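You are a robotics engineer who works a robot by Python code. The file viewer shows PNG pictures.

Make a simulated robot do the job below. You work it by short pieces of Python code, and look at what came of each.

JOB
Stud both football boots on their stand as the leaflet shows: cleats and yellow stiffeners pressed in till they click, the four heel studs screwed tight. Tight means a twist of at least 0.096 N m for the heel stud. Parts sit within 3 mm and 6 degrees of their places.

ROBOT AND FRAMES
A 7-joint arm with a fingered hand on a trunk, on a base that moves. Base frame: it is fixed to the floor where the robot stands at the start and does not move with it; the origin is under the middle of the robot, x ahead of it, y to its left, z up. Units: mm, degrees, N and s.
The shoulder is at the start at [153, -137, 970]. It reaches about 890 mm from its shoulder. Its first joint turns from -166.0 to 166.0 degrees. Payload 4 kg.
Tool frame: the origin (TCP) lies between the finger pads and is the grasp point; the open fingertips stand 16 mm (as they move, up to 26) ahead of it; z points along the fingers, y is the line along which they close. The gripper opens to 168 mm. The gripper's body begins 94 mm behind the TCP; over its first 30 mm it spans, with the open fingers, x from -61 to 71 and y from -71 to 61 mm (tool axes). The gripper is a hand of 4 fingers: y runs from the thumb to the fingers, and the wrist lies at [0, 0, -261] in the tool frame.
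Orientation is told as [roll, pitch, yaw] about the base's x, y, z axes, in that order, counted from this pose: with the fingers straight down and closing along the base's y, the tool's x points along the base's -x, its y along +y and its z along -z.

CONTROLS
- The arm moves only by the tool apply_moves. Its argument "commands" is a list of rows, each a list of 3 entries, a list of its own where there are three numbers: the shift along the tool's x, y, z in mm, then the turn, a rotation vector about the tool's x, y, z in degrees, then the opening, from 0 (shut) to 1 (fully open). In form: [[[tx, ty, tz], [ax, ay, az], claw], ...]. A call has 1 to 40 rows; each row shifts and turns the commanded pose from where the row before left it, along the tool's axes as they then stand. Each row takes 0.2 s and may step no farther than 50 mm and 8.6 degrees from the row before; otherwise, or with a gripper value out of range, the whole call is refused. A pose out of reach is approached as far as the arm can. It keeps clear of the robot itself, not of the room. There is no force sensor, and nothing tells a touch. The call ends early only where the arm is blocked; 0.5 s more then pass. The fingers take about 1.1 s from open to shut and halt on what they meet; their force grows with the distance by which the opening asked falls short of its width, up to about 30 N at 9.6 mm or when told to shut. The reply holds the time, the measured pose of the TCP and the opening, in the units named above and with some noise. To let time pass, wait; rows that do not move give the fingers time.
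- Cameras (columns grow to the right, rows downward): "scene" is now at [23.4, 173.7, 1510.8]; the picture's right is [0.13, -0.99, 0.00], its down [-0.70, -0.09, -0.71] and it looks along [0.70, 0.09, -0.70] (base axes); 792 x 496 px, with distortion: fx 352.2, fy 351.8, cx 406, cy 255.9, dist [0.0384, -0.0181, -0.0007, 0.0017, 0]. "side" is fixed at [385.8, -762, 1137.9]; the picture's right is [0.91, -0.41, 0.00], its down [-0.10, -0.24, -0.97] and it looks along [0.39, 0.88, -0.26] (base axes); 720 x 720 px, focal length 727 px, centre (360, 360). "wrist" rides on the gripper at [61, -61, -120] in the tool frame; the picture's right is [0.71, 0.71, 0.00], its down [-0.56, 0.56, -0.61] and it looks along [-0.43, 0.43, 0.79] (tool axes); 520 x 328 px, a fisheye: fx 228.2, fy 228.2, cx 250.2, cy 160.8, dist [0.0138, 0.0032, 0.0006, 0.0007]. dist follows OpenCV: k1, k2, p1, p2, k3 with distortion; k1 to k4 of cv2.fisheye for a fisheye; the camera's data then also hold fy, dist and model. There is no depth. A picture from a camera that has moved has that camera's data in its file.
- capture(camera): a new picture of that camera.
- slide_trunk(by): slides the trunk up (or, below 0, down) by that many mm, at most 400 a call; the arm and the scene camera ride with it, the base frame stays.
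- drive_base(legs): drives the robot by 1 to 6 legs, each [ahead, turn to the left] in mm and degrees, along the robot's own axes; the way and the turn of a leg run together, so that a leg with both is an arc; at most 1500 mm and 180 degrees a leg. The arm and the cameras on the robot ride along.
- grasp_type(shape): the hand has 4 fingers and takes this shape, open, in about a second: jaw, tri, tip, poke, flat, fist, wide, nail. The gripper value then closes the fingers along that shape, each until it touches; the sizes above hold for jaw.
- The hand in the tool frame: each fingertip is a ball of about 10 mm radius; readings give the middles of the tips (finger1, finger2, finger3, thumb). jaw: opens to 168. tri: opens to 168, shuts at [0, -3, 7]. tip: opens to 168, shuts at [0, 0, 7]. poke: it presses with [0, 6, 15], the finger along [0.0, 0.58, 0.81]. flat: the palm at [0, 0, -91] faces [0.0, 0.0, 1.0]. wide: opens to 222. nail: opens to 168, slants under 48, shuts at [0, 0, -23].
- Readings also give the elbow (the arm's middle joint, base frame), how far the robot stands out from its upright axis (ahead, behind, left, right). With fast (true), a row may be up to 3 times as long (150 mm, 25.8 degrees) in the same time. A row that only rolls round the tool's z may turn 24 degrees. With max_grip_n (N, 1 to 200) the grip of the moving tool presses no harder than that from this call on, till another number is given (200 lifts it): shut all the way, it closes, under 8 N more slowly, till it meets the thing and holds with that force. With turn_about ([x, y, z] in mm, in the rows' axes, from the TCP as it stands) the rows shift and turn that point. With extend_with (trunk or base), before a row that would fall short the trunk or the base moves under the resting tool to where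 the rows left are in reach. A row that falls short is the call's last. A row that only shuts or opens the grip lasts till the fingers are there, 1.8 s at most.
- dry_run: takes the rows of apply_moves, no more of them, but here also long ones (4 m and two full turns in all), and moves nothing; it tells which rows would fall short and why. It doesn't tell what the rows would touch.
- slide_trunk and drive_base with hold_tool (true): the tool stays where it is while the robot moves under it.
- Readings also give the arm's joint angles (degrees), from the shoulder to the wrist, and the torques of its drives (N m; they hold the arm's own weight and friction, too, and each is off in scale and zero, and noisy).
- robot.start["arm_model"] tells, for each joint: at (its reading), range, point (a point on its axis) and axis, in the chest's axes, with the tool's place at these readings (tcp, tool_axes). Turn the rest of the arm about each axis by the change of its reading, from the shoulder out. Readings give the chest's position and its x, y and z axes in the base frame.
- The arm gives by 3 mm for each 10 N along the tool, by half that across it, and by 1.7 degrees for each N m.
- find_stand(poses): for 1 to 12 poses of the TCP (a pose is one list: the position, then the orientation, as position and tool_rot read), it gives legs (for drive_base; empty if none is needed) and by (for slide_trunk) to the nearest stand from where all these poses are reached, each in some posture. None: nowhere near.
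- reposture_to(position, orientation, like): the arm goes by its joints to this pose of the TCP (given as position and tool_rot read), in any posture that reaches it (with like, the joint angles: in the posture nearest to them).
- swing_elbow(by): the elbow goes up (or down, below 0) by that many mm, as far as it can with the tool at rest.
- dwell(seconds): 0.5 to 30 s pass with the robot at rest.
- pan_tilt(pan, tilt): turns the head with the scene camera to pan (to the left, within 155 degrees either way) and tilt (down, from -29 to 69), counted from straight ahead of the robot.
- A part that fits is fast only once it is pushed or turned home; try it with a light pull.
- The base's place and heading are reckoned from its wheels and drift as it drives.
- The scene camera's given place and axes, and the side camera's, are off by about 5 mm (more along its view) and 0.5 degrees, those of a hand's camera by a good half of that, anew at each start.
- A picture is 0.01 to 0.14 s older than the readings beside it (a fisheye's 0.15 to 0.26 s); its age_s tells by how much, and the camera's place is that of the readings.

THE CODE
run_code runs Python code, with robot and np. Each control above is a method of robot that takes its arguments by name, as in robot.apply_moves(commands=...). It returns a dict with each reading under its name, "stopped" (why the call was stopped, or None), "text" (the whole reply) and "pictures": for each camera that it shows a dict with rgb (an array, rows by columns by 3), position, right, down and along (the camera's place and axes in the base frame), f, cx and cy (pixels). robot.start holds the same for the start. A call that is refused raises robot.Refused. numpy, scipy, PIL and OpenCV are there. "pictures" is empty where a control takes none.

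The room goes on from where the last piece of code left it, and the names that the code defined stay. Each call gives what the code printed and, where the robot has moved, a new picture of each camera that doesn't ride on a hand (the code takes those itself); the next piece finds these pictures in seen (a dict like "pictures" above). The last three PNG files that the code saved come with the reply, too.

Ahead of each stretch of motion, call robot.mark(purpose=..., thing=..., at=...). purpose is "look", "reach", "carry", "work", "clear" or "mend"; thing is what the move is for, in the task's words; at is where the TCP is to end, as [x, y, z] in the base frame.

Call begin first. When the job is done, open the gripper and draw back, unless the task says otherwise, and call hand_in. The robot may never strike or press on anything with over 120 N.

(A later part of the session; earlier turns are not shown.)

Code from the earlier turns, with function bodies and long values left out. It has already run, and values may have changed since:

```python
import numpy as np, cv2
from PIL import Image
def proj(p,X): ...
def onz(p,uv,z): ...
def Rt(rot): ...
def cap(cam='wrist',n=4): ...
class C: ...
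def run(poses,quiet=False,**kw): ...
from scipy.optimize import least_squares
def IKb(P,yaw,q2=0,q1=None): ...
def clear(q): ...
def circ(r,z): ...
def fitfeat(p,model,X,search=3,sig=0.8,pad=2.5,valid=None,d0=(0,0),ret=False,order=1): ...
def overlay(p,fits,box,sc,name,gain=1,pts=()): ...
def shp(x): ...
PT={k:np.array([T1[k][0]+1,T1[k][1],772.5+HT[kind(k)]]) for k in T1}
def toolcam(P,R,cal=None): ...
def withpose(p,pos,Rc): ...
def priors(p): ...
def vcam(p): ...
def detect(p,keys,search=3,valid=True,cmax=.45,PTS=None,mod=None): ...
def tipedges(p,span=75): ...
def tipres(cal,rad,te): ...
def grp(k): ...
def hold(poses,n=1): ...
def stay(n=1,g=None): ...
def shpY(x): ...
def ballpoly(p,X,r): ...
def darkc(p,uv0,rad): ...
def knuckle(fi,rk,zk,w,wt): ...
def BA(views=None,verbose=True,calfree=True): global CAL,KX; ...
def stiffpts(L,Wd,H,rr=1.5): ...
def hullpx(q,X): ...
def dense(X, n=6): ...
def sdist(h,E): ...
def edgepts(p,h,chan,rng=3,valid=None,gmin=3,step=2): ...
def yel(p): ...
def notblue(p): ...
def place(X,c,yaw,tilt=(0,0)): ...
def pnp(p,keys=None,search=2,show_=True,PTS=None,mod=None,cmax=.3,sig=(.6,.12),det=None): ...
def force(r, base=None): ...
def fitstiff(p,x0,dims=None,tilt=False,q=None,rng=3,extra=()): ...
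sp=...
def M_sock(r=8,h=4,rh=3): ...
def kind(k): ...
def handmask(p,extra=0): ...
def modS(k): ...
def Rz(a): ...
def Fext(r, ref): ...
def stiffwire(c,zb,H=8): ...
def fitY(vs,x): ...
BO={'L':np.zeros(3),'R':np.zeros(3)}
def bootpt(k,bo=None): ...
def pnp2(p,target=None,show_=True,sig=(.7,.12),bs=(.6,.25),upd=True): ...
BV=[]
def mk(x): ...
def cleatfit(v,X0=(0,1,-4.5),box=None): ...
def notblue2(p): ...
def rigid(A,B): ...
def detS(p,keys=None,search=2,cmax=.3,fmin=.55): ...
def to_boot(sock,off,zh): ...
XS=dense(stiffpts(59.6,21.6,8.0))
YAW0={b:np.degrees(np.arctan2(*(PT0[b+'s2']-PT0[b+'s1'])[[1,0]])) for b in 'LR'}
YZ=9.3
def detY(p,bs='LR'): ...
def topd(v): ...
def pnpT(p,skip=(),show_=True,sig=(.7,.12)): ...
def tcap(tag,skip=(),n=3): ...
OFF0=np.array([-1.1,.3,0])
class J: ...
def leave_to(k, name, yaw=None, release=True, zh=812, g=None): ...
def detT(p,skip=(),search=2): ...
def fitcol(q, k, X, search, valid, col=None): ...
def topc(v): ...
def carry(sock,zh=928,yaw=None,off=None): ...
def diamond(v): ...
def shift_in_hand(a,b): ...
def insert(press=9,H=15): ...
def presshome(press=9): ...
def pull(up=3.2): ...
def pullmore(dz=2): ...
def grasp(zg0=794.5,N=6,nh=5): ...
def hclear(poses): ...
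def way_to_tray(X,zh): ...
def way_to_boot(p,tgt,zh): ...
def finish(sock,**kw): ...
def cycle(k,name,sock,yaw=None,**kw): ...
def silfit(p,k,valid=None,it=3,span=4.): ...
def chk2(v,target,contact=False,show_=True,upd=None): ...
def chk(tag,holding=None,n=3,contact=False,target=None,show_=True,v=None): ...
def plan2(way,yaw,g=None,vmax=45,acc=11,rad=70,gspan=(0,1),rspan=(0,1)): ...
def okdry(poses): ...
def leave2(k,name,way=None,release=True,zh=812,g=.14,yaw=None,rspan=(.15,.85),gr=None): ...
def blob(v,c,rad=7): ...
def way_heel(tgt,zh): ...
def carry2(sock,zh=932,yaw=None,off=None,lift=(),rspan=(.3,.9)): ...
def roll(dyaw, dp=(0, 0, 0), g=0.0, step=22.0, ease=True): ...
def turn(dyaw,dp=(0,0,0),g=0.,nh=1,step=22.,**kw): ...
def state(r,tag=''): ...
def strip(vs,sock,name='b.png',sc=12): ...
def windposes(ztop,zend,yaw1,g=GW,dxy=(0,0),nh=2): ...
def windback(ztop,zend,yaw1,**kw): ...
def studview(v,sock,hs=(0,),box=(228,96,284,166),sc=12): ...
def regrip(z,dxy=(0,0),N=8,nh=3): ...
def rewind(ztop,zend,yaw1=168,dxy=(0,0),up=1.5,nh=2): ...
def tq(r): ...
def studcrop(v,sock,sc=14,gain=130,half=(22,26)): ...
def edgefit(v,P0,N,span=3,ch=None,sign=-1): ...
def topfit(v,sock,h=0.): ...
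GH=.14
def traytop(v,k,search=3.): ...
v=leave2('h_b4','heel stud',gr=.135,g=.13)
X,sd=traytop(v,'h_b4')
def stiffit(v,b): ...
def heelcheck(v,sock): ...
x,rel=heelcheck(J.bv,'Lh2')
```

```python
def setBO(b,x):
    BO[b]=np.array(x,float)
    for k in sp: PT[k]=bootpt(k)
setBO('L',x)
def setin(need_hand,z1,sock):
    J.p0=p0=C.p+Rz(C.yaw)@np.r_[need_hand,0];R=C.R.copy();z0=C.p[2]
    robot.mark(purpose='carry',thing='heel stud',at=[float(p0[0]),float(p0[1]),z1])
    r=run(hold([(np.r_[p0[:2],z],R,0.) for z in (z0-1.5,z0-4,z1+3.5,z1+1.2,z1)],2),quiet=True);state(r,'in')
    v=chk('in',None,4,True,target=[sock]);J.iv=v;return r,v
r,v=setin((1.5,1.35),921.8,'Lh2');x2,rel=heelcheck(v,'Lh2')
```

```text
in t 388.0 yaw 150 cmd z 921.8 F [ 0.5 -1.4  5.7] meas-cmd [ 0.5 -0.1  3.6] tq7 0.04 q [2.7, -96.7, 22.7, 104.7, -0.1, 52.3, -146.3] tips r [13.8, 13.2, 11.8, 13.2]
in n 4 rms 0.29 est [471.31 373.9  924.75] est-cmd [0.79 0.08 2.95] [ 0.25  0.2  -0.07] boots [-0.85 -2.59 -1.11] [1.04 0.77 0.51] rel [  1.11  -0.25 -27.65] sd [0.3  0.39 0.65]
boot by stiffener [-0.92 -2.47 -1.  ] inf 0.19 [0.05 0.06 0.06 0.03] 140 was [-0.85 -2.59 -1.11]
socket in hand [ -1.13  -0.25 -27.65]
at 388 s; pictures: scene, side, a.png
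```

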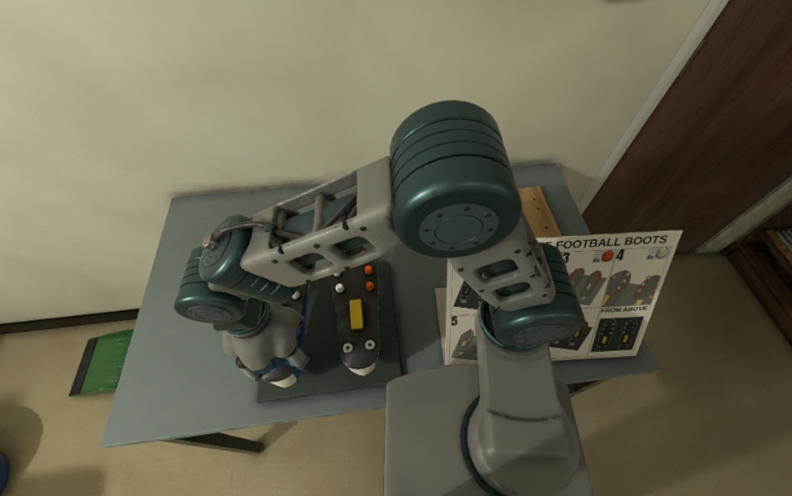

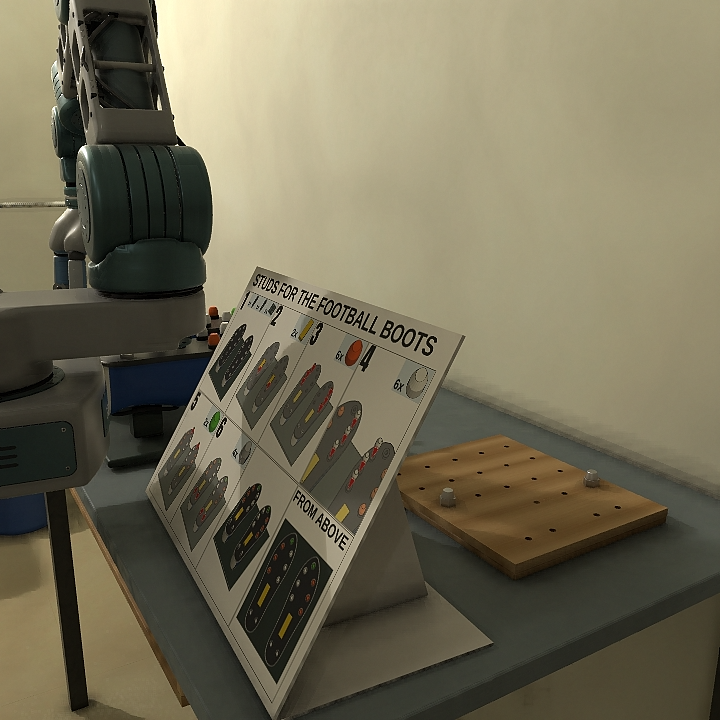

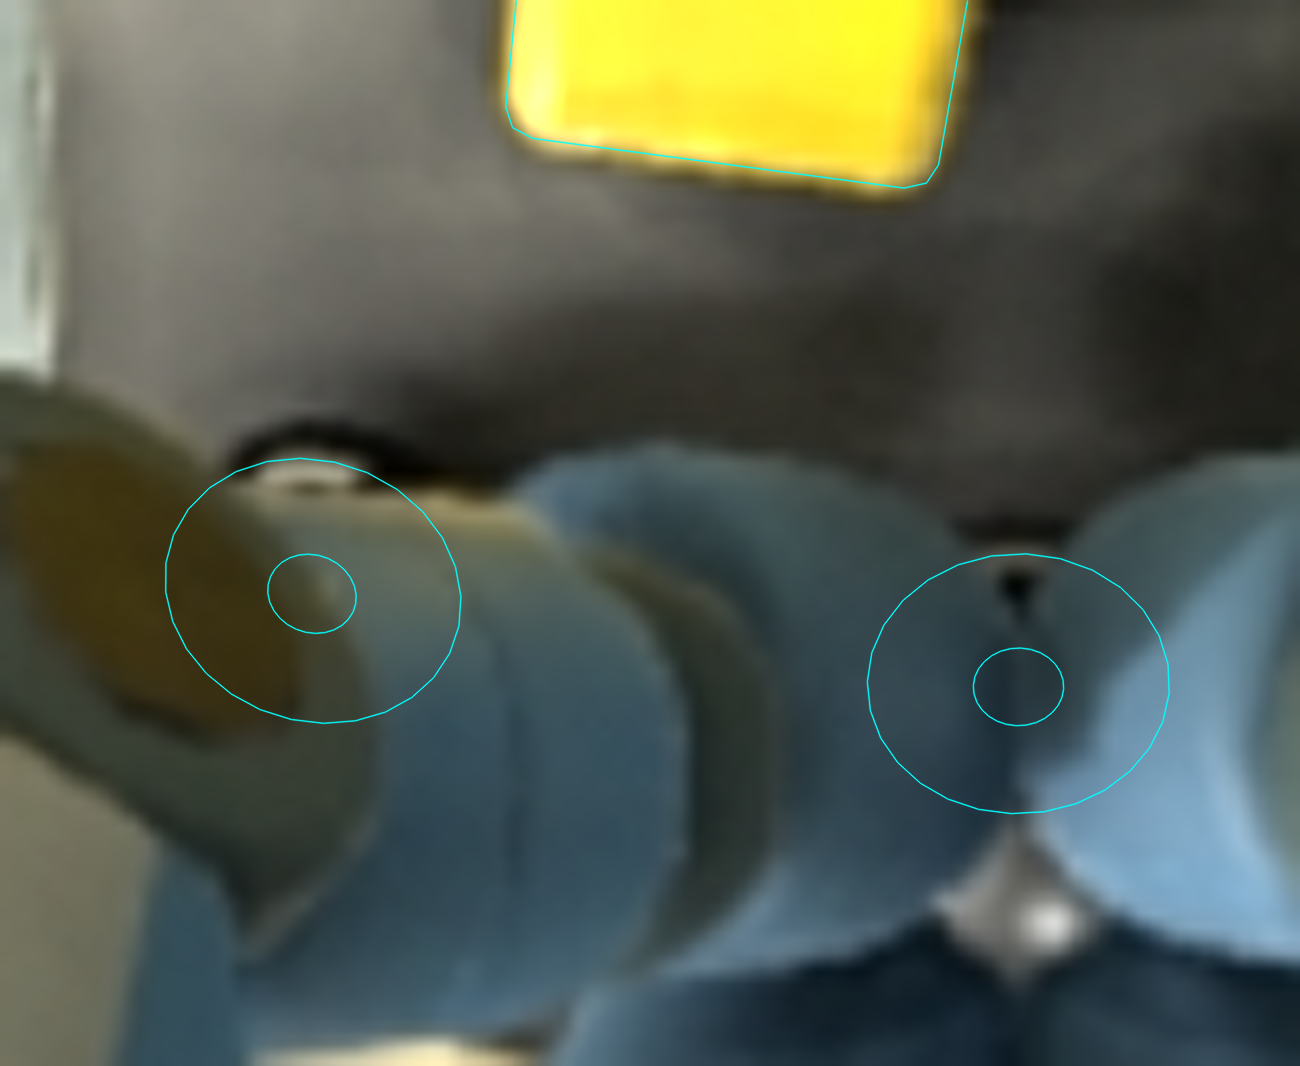

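```python
def firstturn(sock,dy=-298,dz=-.5,up=7.0):
    robot.mark(purpose='work',thing='heel stud',at=(C.p+[0,0,dz]).tolist())
    r=turn(dy,(0,0,dz),nh=2,step=23.5);state(r,'turn');J.turned=-dy
    J.tv=v=chk('turn',None,4,True,target=[sock]);F=Fext(r,J.ref)[2];p=C.p.copy();R=C.R.copy();D0=cap('side',4)
    zfree=p[2]+F*.33;J.zfree=zfree
    robot.mark(purpose='work',thing='heel stud (light pull)',at=[float(p[0]),float(p[1]),float(zfree+4)])
    r=run(hold([(np.r_[p[:2],zfree+1],R,0.),(np.r_[p[:2],zfree+4],R,0.)],2),quiet=True);state(r,'pull')
    J.uv=v=chk('pull',None,4,True,target=[sock]);strip([J.tv,v],sock)
    print({j:(v['obs'][j]['uv']-J.tv['obs'][j]['uv']).round(1).tolist() for j in v['obs'] if j in J.tv['obs']})
    D1=cap('side',4);a=cv2.resize(D1['rgbf'][290:380,90:250],None,fx=5,fy=5,interpolation=cv2.INTER_CUBIC);b=cv2.resize(D0['rgbf'][290:380,90:250],None,fx=5,fy=5,interpolation=cv2.INTER_CUBIC)
    Image.fromarray(np.clip(np.hstack([a*2,128+(a-b)*4]),0,255).astype(np.uint8)).save('a.png')
firstturn('Lh2')
```

```text
turn t 391.7 yaw -148 cmd z 921.3 F [ 0.3 -2.6  2.1] meas-cmd [-0.  -0.6  3.8] tq7 0.04 q [10.8, -104.3, 27.4, 97.3, 0.0, 55.4, 151.1] tips r [12.9, 12.9, 13.6, 13.2]
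turn n 9 rms 0.11 est [471.16 373.1  924.36] est-cmd [ 0.63 -0.72  3.06] [-0.23  0.07 -0.04] boots [-1.59 -2.94 -1.15] [1.58 0.85 0.71] rel [  0.5    0.29 -27.26] sd [0.29 0.36 0.51]
pull t 393.0 yaw -148 cmd z 926.0 F [ 0.5 -0.7 -4.7] meas-cmd [0.2 0.1 0.9] tq7 0.05 q [10.7, -104.1, 27.2, 97.2, 0.0, 55.7, 150.8] tips r [13.5, 12.8, 13.6, 13.2]
pull n 9 rms 0.20 est [471.94 373.43 925.69] est-cmd [ 1.41 -0.38 -0.3 ] [-0.09  0.12 -0.04] boots [-1.1  -1.67 -0.63] [1.01 0.27 0.53] rel [  0.5    0.18 -28.59] sd [0.3  0.41 0.54]
{'LY': [-0.9, -1.2], 'Lo1': [-2.5, -1.9], 'Ro2': [-1.6, 0.2], 'Ro3': [-1.6, 0.4], 'Li2': [-0.3, -2.1], 'Li1': [-0.4, -1.8], 'Ri3': [-1.7, 0.6], 'Ri2': [-1.7, 0.4], 'Ri1': [-1.5, 0.2]}
at 393 s; pictures: scene, side, b.png, a.png
```

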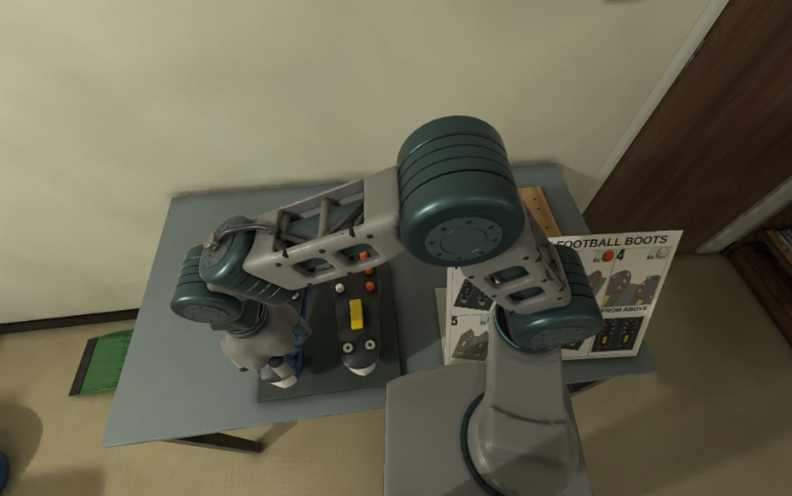

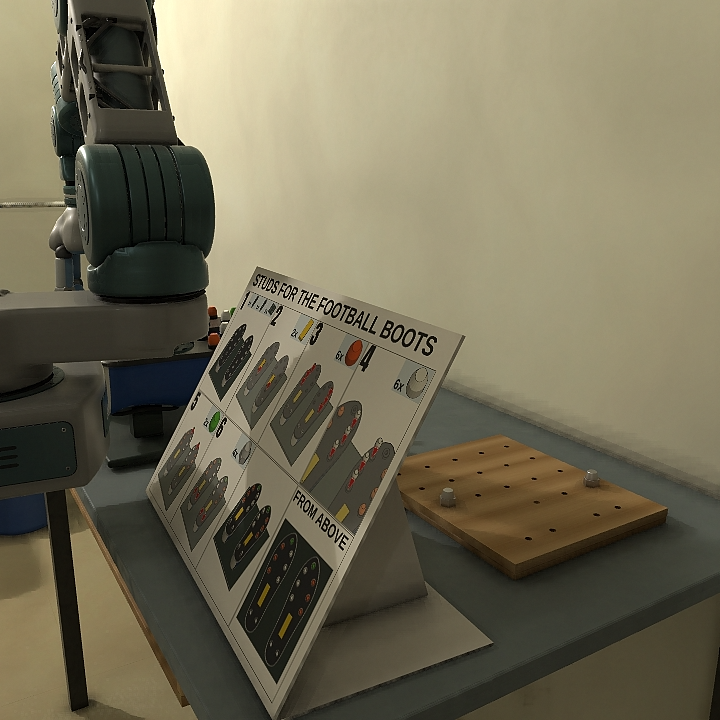

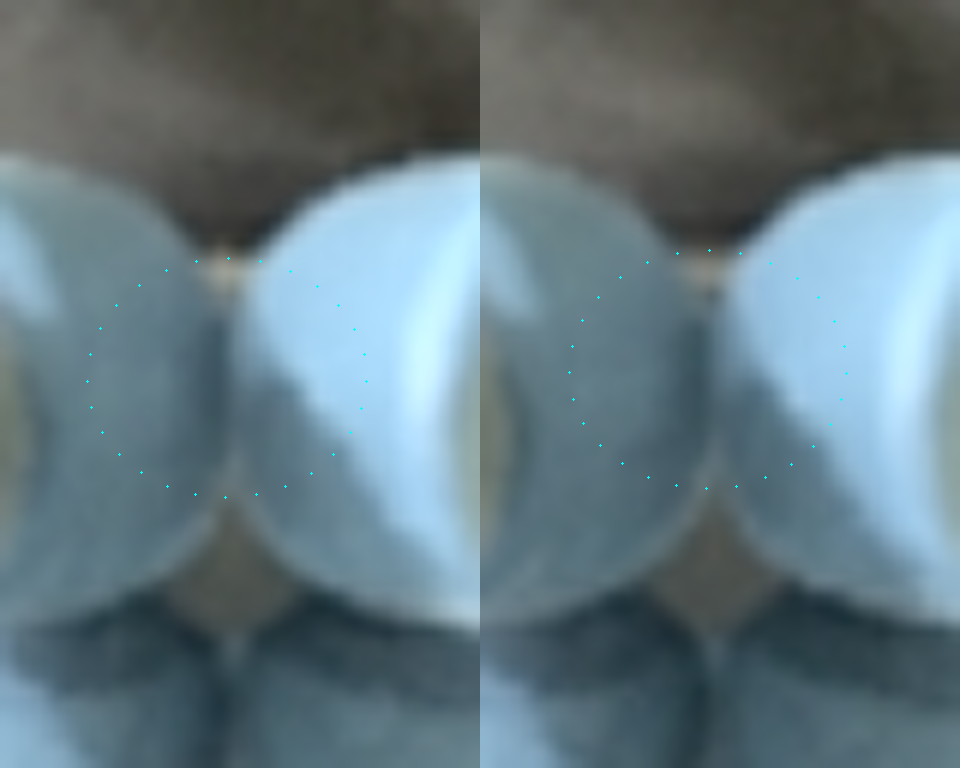

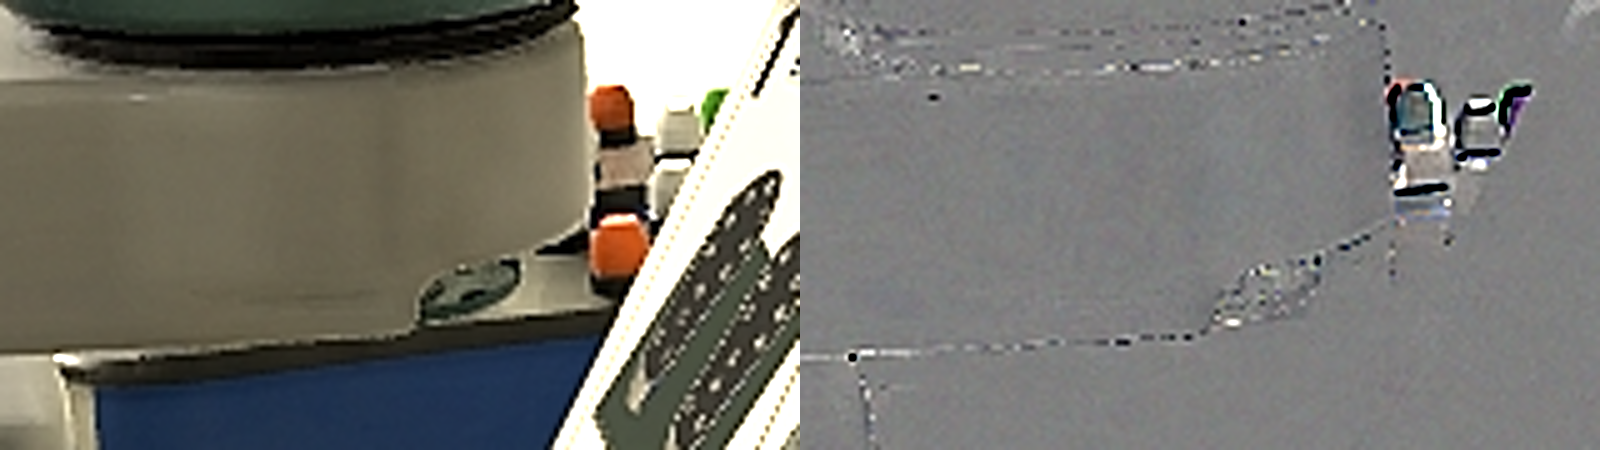

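```python
print(clear(C.last['joint angles']))
for q1 in (-10,0,5,10,15,20,25,30,40):
    q,c=IKb(np.r_[C.p[:2],920],0,q1=q1);print(q1,q.round(0),round(c,2),clear(q))
def pull2(sock,dz=3):
    p=C.p.copy();R=C.R.copy();D0=cap('side',4)
    robot.mark(purpose='work',thing='heel stud (light pull)',at=(p+[0,0,dz]).tolist())
    r=run(hold([(p+[0,0,dz],R,0.)],3),quiet=True);state(r,'pull')
    v=chk('pull',None,4,True,target=[sock]);strip([J.tv,J.uv,v],sock)
    print({j:(v['obs'][j]['uv']-J.uv['obs'][j]['uv']).round(1).tolist() for j in v['obs'] if j in J.uv['obs']});J.uv=v
pull2('Lh2')
```

```text
{'l1': 71, 'sh': 70, 'up': 118, 'el': 262, 'fo': 269, 'wr': 282, 'hand': 286, 'palm': 219, 'cam': 371}
-10 [ -10.  -84. -237.  275.    0.  142.    4.] 0.0 {'l1': 64, 'sh': 63, 'up': 74, 'el': 99, 'fo': 118, 'wr': 240, 'hand': 285, 'palm': 218, 'cam': 281}
0 [  0. -94.  22. 107.   0.  50.   4.] 0.0 {'l1': 65, 'sh': 64, 'up': 112, 'el': 274, 'fo': 275, 'wr': 281, 'hand': 285, 'palm': 218, 'cam': 281}
5 [  5. -99.  25. 103.   0.  52.   4.] 0.0 {'l1': 67, 'sh': 66, 'up': 114, 'el': 268, 'fo': 271, 'wr': 279, 'hand': 285, 'palm': 218, 'cam': 281}
10 [  10. -104.   28.   99.    0.   54.    3.] 0.0 {'l1': 70, 'sh': 69, 'up': 117, 'el': 261, 'fo': 267, 'wr': 278, 'hand': 285, 'palm': 218, 'cam': 281}
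15 [  15. -108.   30.   94.    0.   55.    3.] 0.0 {'l1': 75, 'sh': 73, 'up': 121, 'el': 255, 'fo': 263, 'wr': 276, 'hand': 285, 'palm': 218, 'cam': 281}
20 [  20.   68.  -49.  300.    0.  -71. -178.] 0.0 {'l1': 80, 'sh': 78, 'up': 127, 'el': 248, 'fo': 251, 'wr': 259, 'hand': 285, 'palm': 218, 'cam': 281}
25 [  25.   63.  -52.  305.    0.  -73. -179.] 0.0 {'l1': 86, 'sh': 84, 'up': 133, 'el': 241, 'fo': 247, 'wr': 258, 'hand': 285, 'palm': 218, 'cam': 281}
30 [  30.   59.  -54.  309.    0.  -75. -180.] 0.0 {'l1': 93, 'sh': 92, 'up': 140, 'el': 234, 'fo': 243, 'wr': 257, 'hand': 285, 'palm': 218, 'cam': 281}
40 [  40.   51.  -60.  319.    0.  -79. -182.] 0.0 {'l1': 110, 'sh': 109, 'up': 157, 'el': 221, 'fo': 235, 'wr': 254, 'hand': 285, 'palm': 218, 'cam': 281}
pull t 394.3 yaw -148 cmd z 929.0 F [ 0.1  0.3 -1. ] meas-cmd [-1.4 -0.   1. ] tq7 0.06 q [10.5, -104.2, 26.8, 97.0, 0.0, 56.2, 151.0] tips r [16.0, 15.2, 12.5, 10.6]
pull n 9 rms 0.15 est [470.59 373.54 929.98] est-cmd [ 0.06 -0.27  0.99] [-0.04  0.01  0.03] boots [-1.42 -1.9  -0.62] [1.29 0.13 0.49] rel [  1.54  -0.18 -32.88] sd [0.31 0.4  0.53]
{'LY': [-0.6, -1.6], 'Lo1': [-2.2, -0.1], 'Ro2': [-0.7, -2.7], 'Ro3': [-1.1, -2.4], 'Li2': [-3.0, -2.3], 'Li1': [-2.4, -2.4], 'Ri3': [-1.5, -2.5], 'Ri2': [-1.3, -2.8], 'Ri1': [-0.8, -3.1]}
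at 394 s; pictures: scene, side, b.png
```

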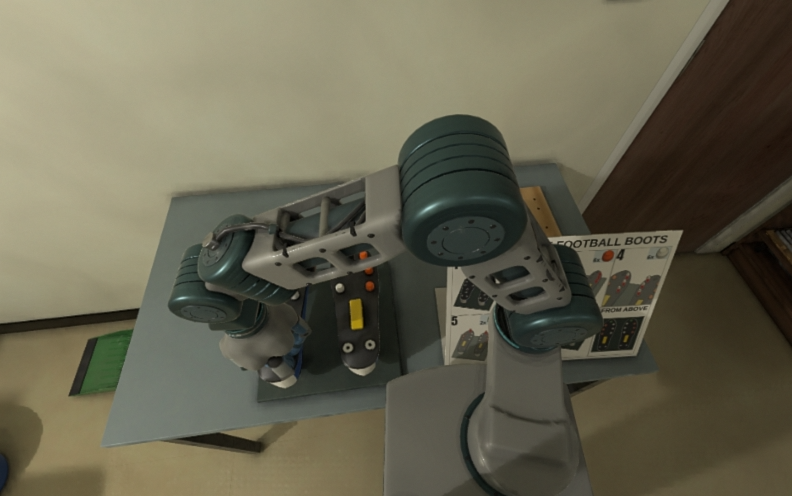

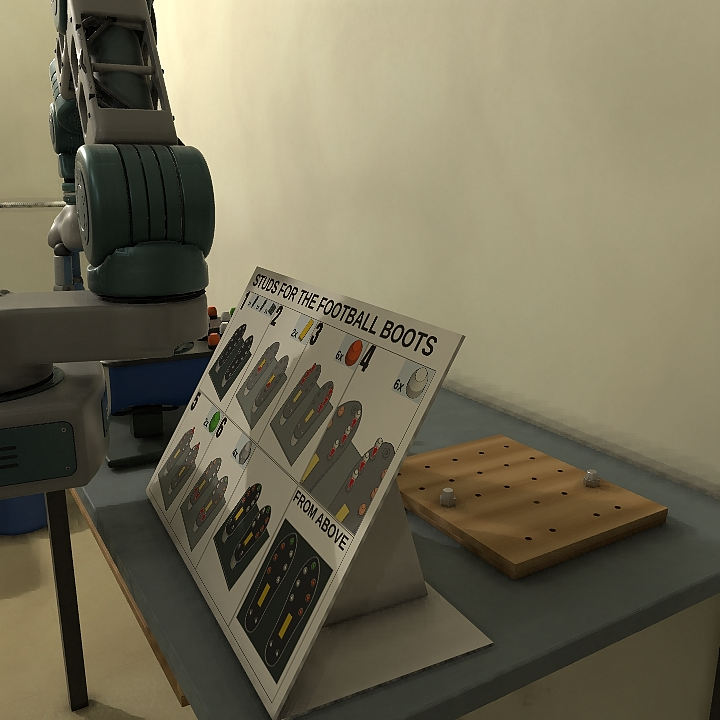

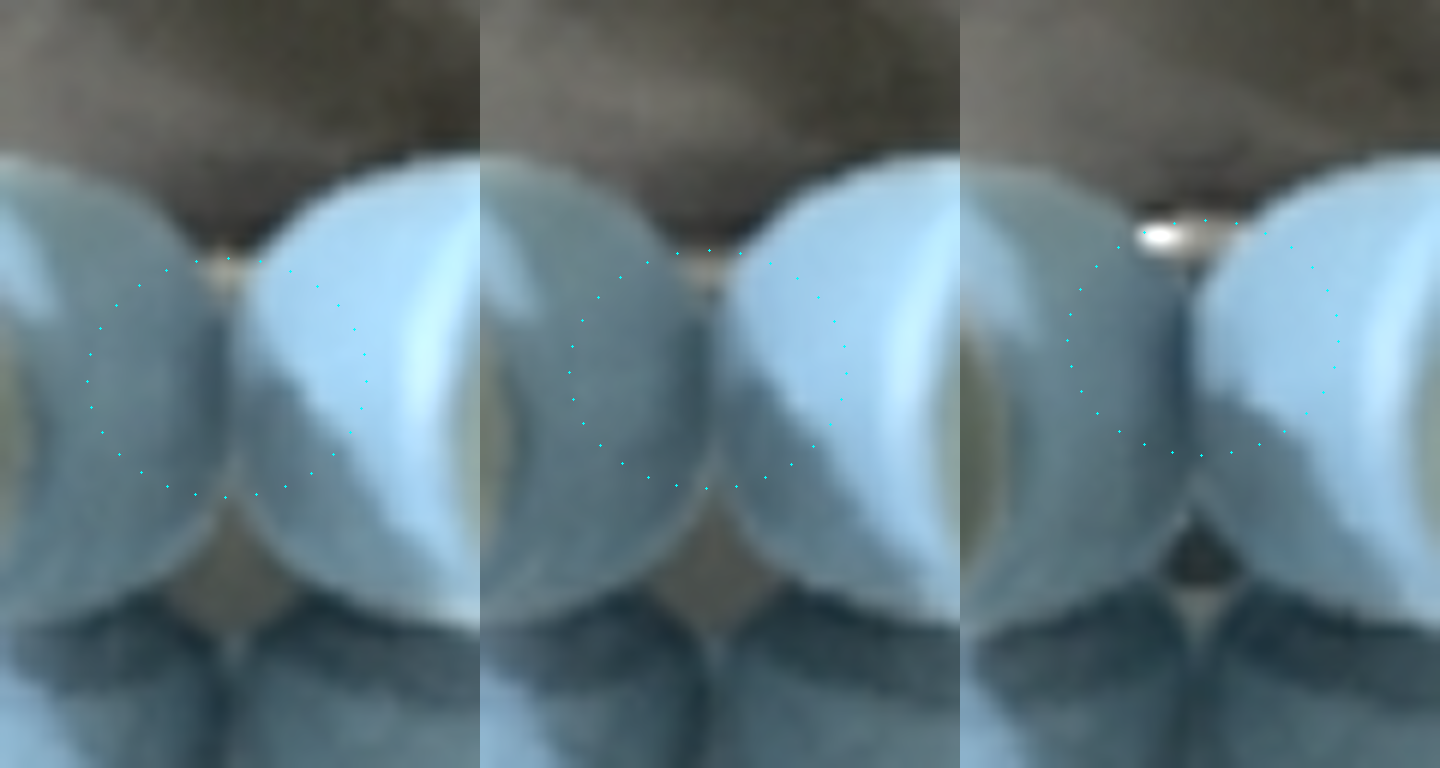

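```python
GW=.108
def stroke(zg,dy=-298,y0=150.,ztop=927.,dxy=(0,0),N=15,nh=0,up=1.5):
    p=C.p.copy();R=C.R.copy();yc=C.yaw
    Pp=[(p+[0,0,up],R,GW)] if up else [(p,R,GW)]
    C.p=Pp[-1][0];Pp+=windposes(max(ztop,C.p[2]-2),(ztop+zg)/2,y0,g=GW,dxy=dxy,nh=0)
    q=np.r_[Pp[-1][0][:2],zg];R=Pp[-1][1];Pp+=[(q,R,GW),(q,R,0.),(q,R,0.)]
    C.p=q;C.yaw=y0;T=roll(dy,(0,0,dy/360*.8),0.,23.5);Pp+=hold(T,nh) if nh else T;C.p=p;C.yaw=yc
    robot.mark(purpose='work',thing='heel stud',at=Pp[-1][0].tolist())
    r=run(Pp,quiet=True,max_grip_n=N);C.yaw=y0+dy;J.turned-=dy;state(r,'stroke %d'%J.turned);return r
r=stroke(920.5,up=0,nh=2)
v=chk('turn',None,4,True,target=['Lh2']);print('socket in hand',Rz(-C.yaw)@v['rel']);ims=[studview(v,'Lh2',(0,2),sc=9)]
if abs(tq(r))<.085 and np.linalg.norm((Rz(-C.yaw)@v['rel']-OFF0)[:2])<2.2:
    for zg in (919.8,919.1):
        r=stroke(zg,nh=2)
        v=chk('turn',None,4,True,target=['Lh2']);print('socket in hand',Rz(-C.yaw)@v['rel']);ims.append(studview(v,'Lh2',(0,2),sc=9))
        if abs(tq(r))>.085: break
Image.fromarray(np.hstack(ims)).save('b.png')
```

```text
stroke 596 t 402.9 yaw -148 cmd z 919.8 F [-1.6 -2.4  3.2] meas-cmd [-1.5 -0.1  3.9] tq7 0.03 q [14.4, -107.4, 30.1, 94.4, -0.5, 55.7, 151.3] tips r [13.9, 14.1, 13.2, 13.7]
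turn n 9 rms 0.17 est [470.44 373.26 922.13] est-cmd [-0.09 -0.55  2.3 ] [-0.16  0.26 -0.59] boots [-1.87 -2.12 -0.86] [1.66 0.42 0.58] rel [  1.11   0.37 -25.03] sd [0.3  0.37 0.54]
socket in hand [ -1.13   0.28 -25.03]
stroke 894 t 410.4 yaw -148 cmd z 919.1 F [-0.2 -2.5  3.1] meas-cmd [-0.1 -0.2  3.5] tq7 0.01 q [11.1, -104.6, 27.9, 97.1, -0.1, 55.1, 151.5] tips r [13.8, 12.7, 14.4, 14.6]
turn n 9 rms 0.16 est [471.51 373.66 921.71] est-cmd [ 0.98 -0.16  2.57] [-0.14  0.14 -0.53] boots [-1.79 -2.09 -0.94] [1.4  0.22 0.52] rel [  0.07   0.16 -24.61] sd [0.3  0.37 0.53]
socket in hand [ -0.15  -0.09 -24.61]
stroke 1192 t 417.9 yaw -148 cmd z 918.4 F [-1.7 -1.9  4. ] meas-cmd [-1.5 -1.4  2.7] tq7 0.02 q [11.5, -105.0, 28.4, 96.8, -0.1, 55.1, 151.1] tips r [13.6, 14.8, 12.5, 12.9]
turn n 9 rms 0.14 est [470.5  373.45 920.23] est-cmd [-0.03 -0.37  1.79] [-0.17  0.13  0.06] boots [-1.76 -2.3  -0.94] [1.4  0.25 0.52] rel [  1.11   0.15 -23.13] sd [0.3  0.36 0.5 ]
socket in hand [ -1.02   0.46 -23.13]
at 418 s; pictures: scene, side, b.png
```

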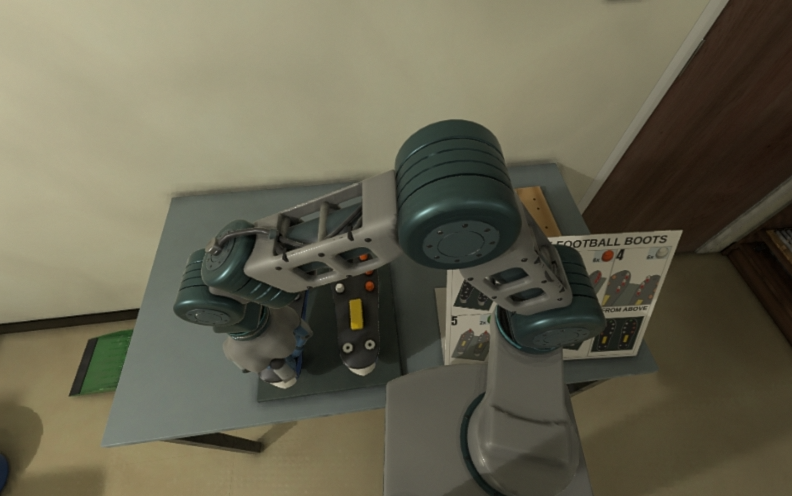

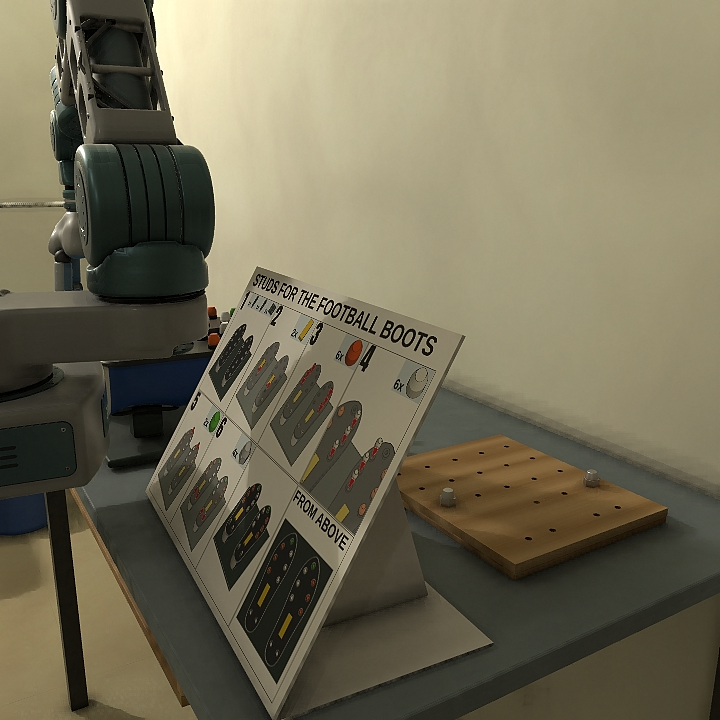

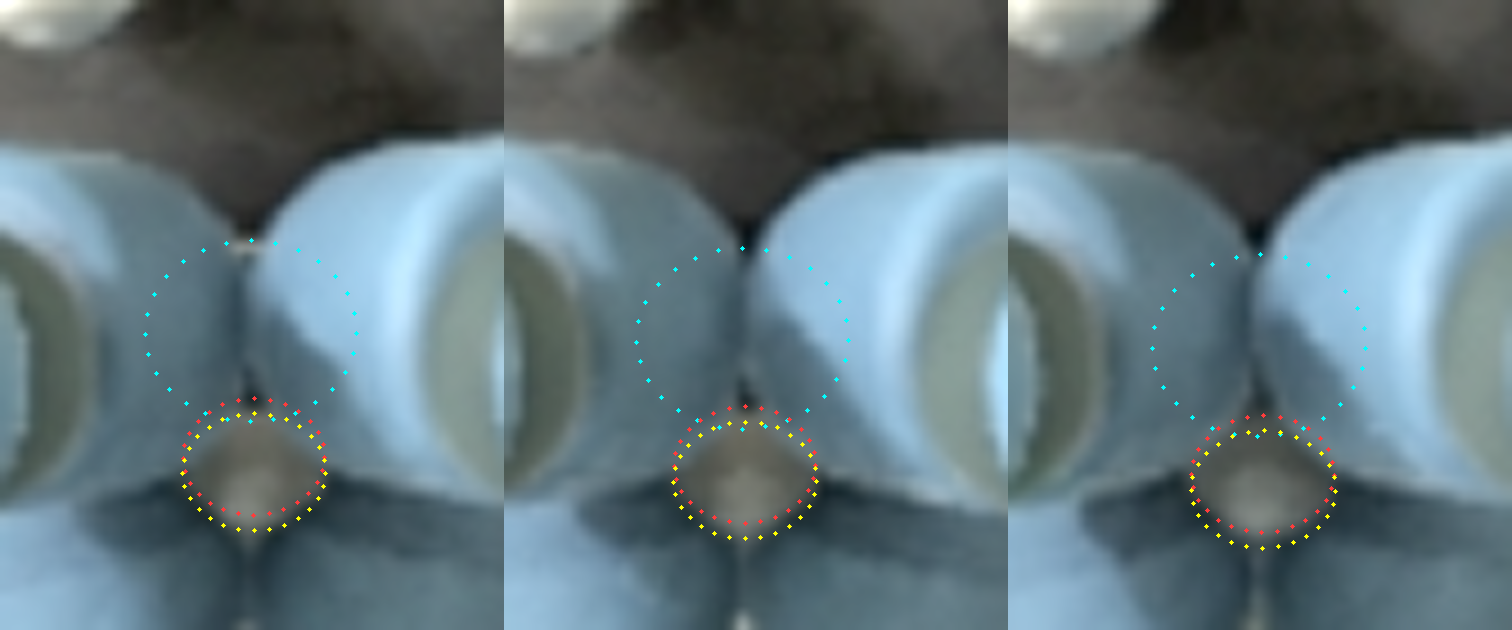

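```python
def laststroke(zg=918.4,first=-176,step=-44,ymin=-160):
    r=stroke(zg,dy=first,N=20)
    while tq(r)<.085 and C.yaw+step>=ymin:
        r=turn(step,(0,0,-.05),nh=0);J.turned-=step;state(r,'  %d'%J.turned)
    return r
r=laststroke()
```

```text
stroke 1368 t 424.6 yaw -26 cmd z 918.0 F [-0.2 -3.5  3.7] meas-cmd [-0.3 -0.9  1.3] tq7 0.04 q [8.8, -102.8, 27.3, 99.0, 0.4, 54.2, 29.3] tips r [13.6, 13.3, 14.1, 13.2]
  1412 t 425.7 yaw -70 cmd z 918.0 F [-0.1 -2.2  2.2] meas-cmd [-1.2 -1.4  2.7] tq7 0.04 q [9.5, -103.3, 27.2, 99.1, 0.0, 53.7, 73.3] tips r [13.6, 15.0, 14.1, 13.2]
  1456 t 426.8 yaw -114 cmd z 917.9 F [-0.5 -0.9  2.7] meas-cmd [-1.2  0.4  1.9] tq7 0.08 q [12.7, -106.1, 29.6, 95.6, -0.1, 55.0, 117.1] tips r [13.0, 15.0, 14.1, 13.2]
  1500 t 427.9 yaw -158 cmd z 917.9 F [-1.6  0.3  2.7] meas-cmd [-0.9  0.9  2.6] tq7 0.08 q [13.6, -106.5, 29.8, 95.3, -0.5, 55.0, 161.0] tips r [13.0, 15.0, 14.1, 13.2]
at 428 s; pictures: scene, side
```

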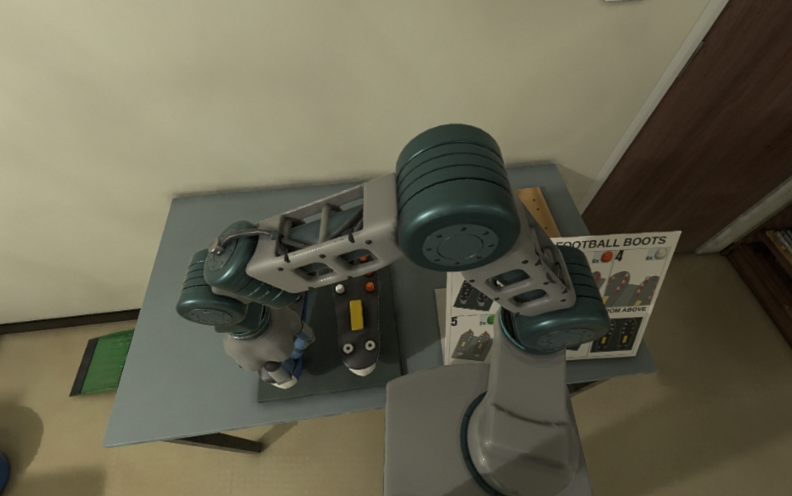

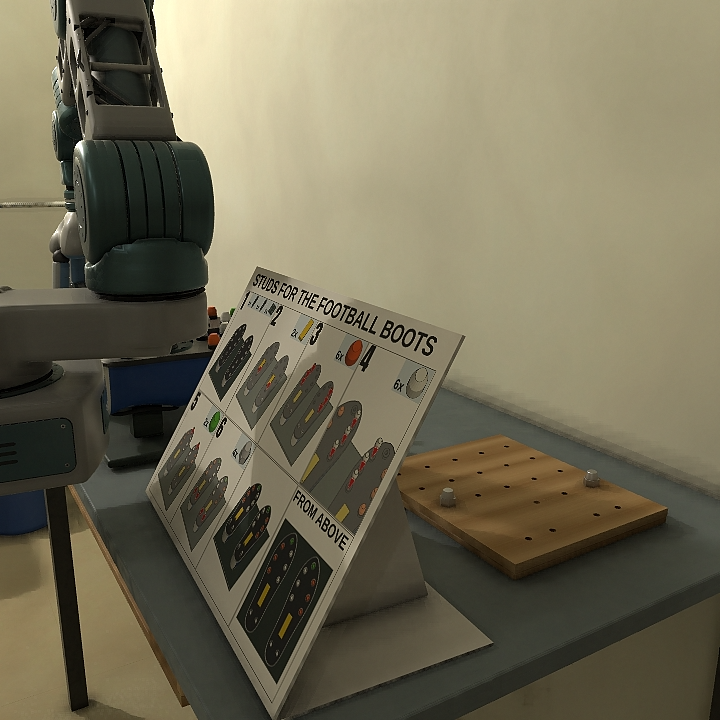

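```python
r=stroke(918.0,dy=-44,y0=-30.,N=20)
while tq(r)<.085 and C.yaw-44>=-163:
    r=turn(-44,(0,0,-.05),nh=0);J.turned+=44;state(r,'  %d'%J.turned)
r=robot.dwell(seconds=.5);state(r,'rest')
v=chk('turn',None,4,True,target=['Lh2']);print('socket in hand',Rz(-C.yaw)@v['rel']);Image.fromarray(studview(v,'Lh2',(0,2))).save('b.png')
```

```text
stroke 1544 t 432.0 yaw -74 cmd z 917.9 F [ 2.1 -1.   1.8] meas-cmd [-0.5  1.   2.9] tq7 0.14 q [10.8, -104.4, 28.2, 97.6, 0.1, 54.2, 77.2] tips r [13.0, 13.2, 13.7, 14.0]
rest t 432.5 yaw -74 cmd z 917.9 F [ 2.2 -0.7  1.5] meas-cmd [-0.5  1.   3. ] tq7 0.1 q [10.8, -104.4, 28.2, 97.6, 0.1, 54.3, 77.2] tips r [13.0, 13.2, 13.7, 14.0]
code50:25: RuntimeWarning: Mean of empty slice.
  if show_: print(p['tag'],'n',len(ob),'rms %.2f'%np.sqrt((e**2).mean()),'est',P,'est-cmd',P-p['cp'],Rot.from_matrix(R@p['cR'].T).as_rotvec(degrees=True),'boots',bo['L'],bo['R'],out)
numpy/_core/_methods.py:144: RuntimeWarning: invalid value encountered in scalar divide
  ret = ret.dtype.type(ret / rcount)
turn n 0 rms nan est [470.02 374.44 920.78] est-cmd [-0.51  0.62  2.88] [-0.06 -0.03 -0.1 ] boots [-0.62 -2.71 -1.08] [1.04 0.9  0.6 ] rel [  2.65  -0.95 -23.68] sd [1.17 1.27 1.  ]
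socket in hand [  1.65   2.28 -23.68]
at 432 s; pictures: scene, side, b.png
```

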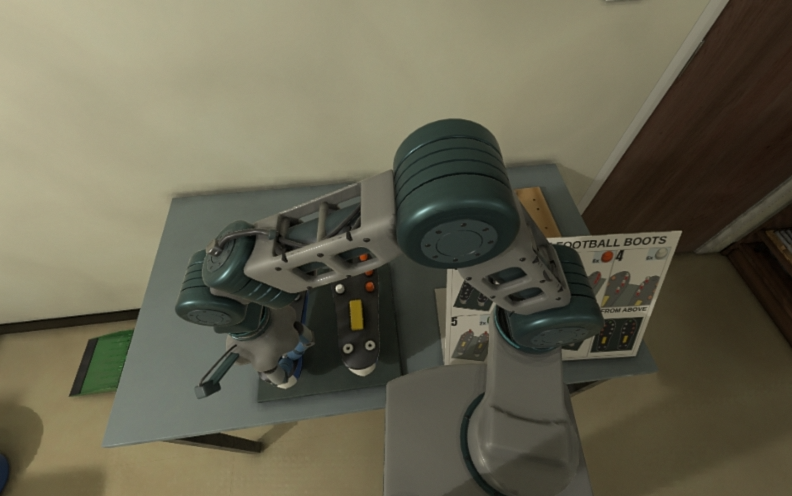

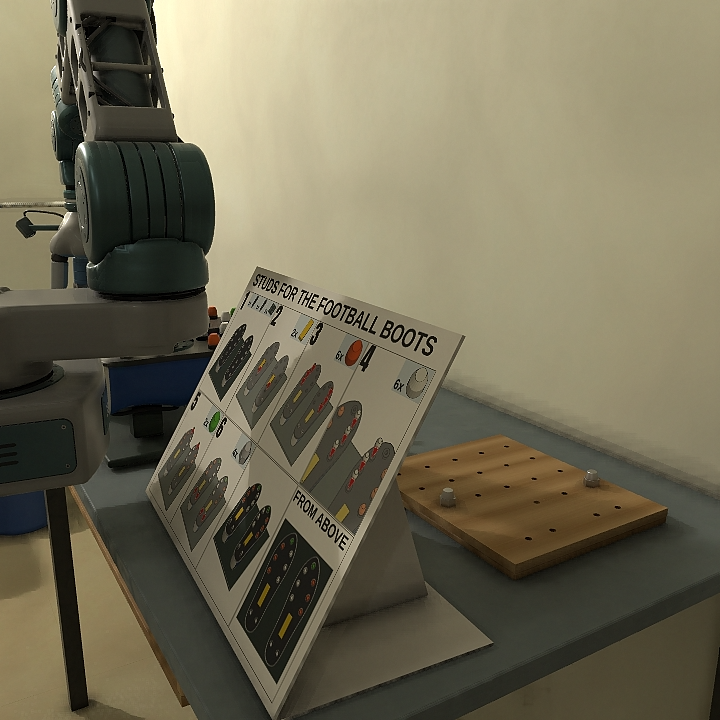

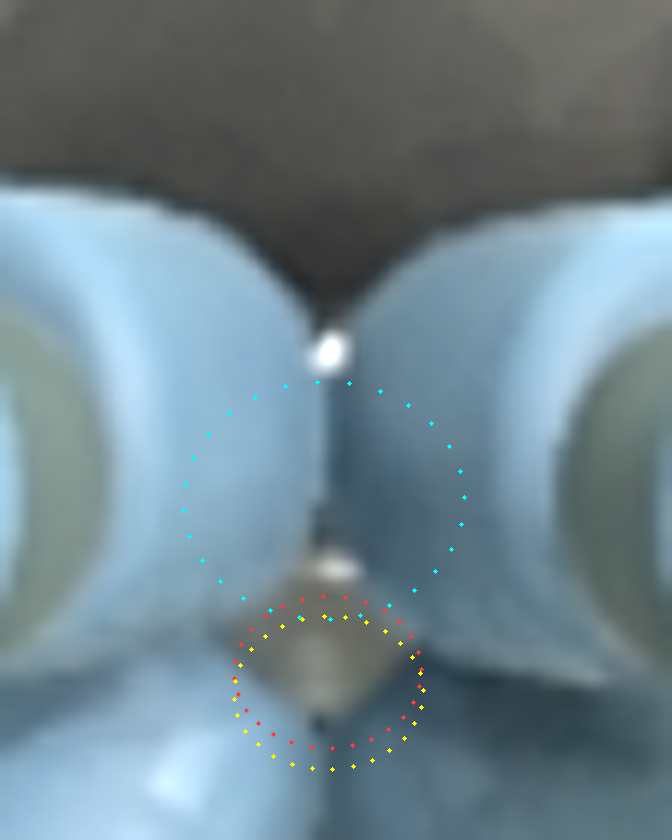

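```python
def final(y1,pre=True,zc=913.2,dxy=(0,0),goal=.17):
    p=C.p.copy();Pp=roll(y1-C.yaw,(0,0,0),0.,23.5) if pre else [];R1=Rt([0,0,y1]);q=p[:2]+dxy
    if pre: Pp+=[(p+[0,0,1.2],R1,GH)]
    else:
        Pp=[(p+[0,0,1.2],C.R.copy(),GW)];C.p=Pp[0][0];Pp+=windposes(925,923,y1,g=GW,nh=0);C.p=p;Pp[-1]=(Pp[-1][0],Pp[-1][1],GH);Pp+=[(np.r_[q,919.5],R1,GH)]
    Pp+=[(np.r_[q,zc+2.8],R1,GH),(np.r_[q,zc],R1,GH),(np.r_[q,zc],R1,GH)]
    robot.mark(purpose='work',thing='heel stud',at=[float(q[0]),float(q[1]),zc])
    r=run(Pp,quiet=True,max_grip_n=20);C.yaw=y1;state(r,'down')
    assert r['position'][2]-zc<3.0 and abs(tq(r))<.1
    R=C.R.copy();Pp=stay(2,0.)+roll(-11,step=6);r=run(Pp,quiet=True,max_grip_n=20);C.yaw-=11;state(r,'twist')
    for i in range(2):
        if tq(r)>goal: break
        r=turn(-5.5,nh=0);state(r,'twist')
    r=run(stay(1,0.),quiet=True);state(r,'rest');return r
r=final(-116.)
v=chk('turn',None,4,True,target=['Lh2']);print('socket in hand',Rz(-C.yaw)@v['rel']);Image.fromarray(studview(v,'Lh2',(0,2))).save('b.png');overlay(v,v['obs'].values(),(0,0,520,260),3,'a.png',gain=1.3)
```

```text
down t 433.9 yaw -116 cmd z 913.2 F [ 0.7 -0.2 -0.3] meas-cmd [ 0.1 -0.4  2.6] tq7 0.01 q [11.2, -104.7, 29.0, 97.4, 0.1, 53.8, 119.1] tips r [17.4, 16.9, 18.4, 17.6]
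twist t 435.2 yaw -127 cmd z 913.2 F [-0.2  0.4 -3.2] meas-cmd [0.3 0.6 1.5] tq7 0.1 q [11.3, -104.8, 29.2, 97.4, -0.1, 53.6, 129.9] tips r [13.9, 16.8, 16.7, 15.2]
twist t 435.9 yaw -132 cmd z 913.2 F [-0.2  0.2 -2. ] meas-cmd [0.4 0.8 1.2] tq7 0.2 q [11.4, -104.7, 29.3, 97.2, -0.2, 53.6, 135.6] tips r [13.9, 16.8, 16.7, 14.0]
twist t 436.4 yaw -138 cmd z 913.2 F [ 0.3  0.5 -2.4] meas-cmd [0.4 0.8 1.1] tq7 0.22 q [14.2, -107.2, 30.6, 95.3, -0.2, 53.9, 140.6] tips r [13.9, 15.2, 16.7, 14.0]
rest t 436.6 yaw -138 cmd z 913.2 F [ 0.1  0.1 -2.2] meas-cmd [0.4 1.  1.1] tq7 0.15 q [14.2, -107.3, 30.6, 95.4, -0.2, 53.9, 140.6] tips r [13.9, 15.2, 16.7, 14.0]
turn n 8 rms 0.18 est [471.39 374.87 913.47] est-cmd [0.87 1.05 0.27] [0.14 0.19 0.14] boots [-1.3  -3.35 -1.17] [1.51 1.52 0.65] rel [  0.55  -1.86 -16.37] sd [0.32 0.39 0.46]
socket in hand [  0.83   1.75 -16.37]
at 437 s; pictures: scene, side, b.png, a.png
```

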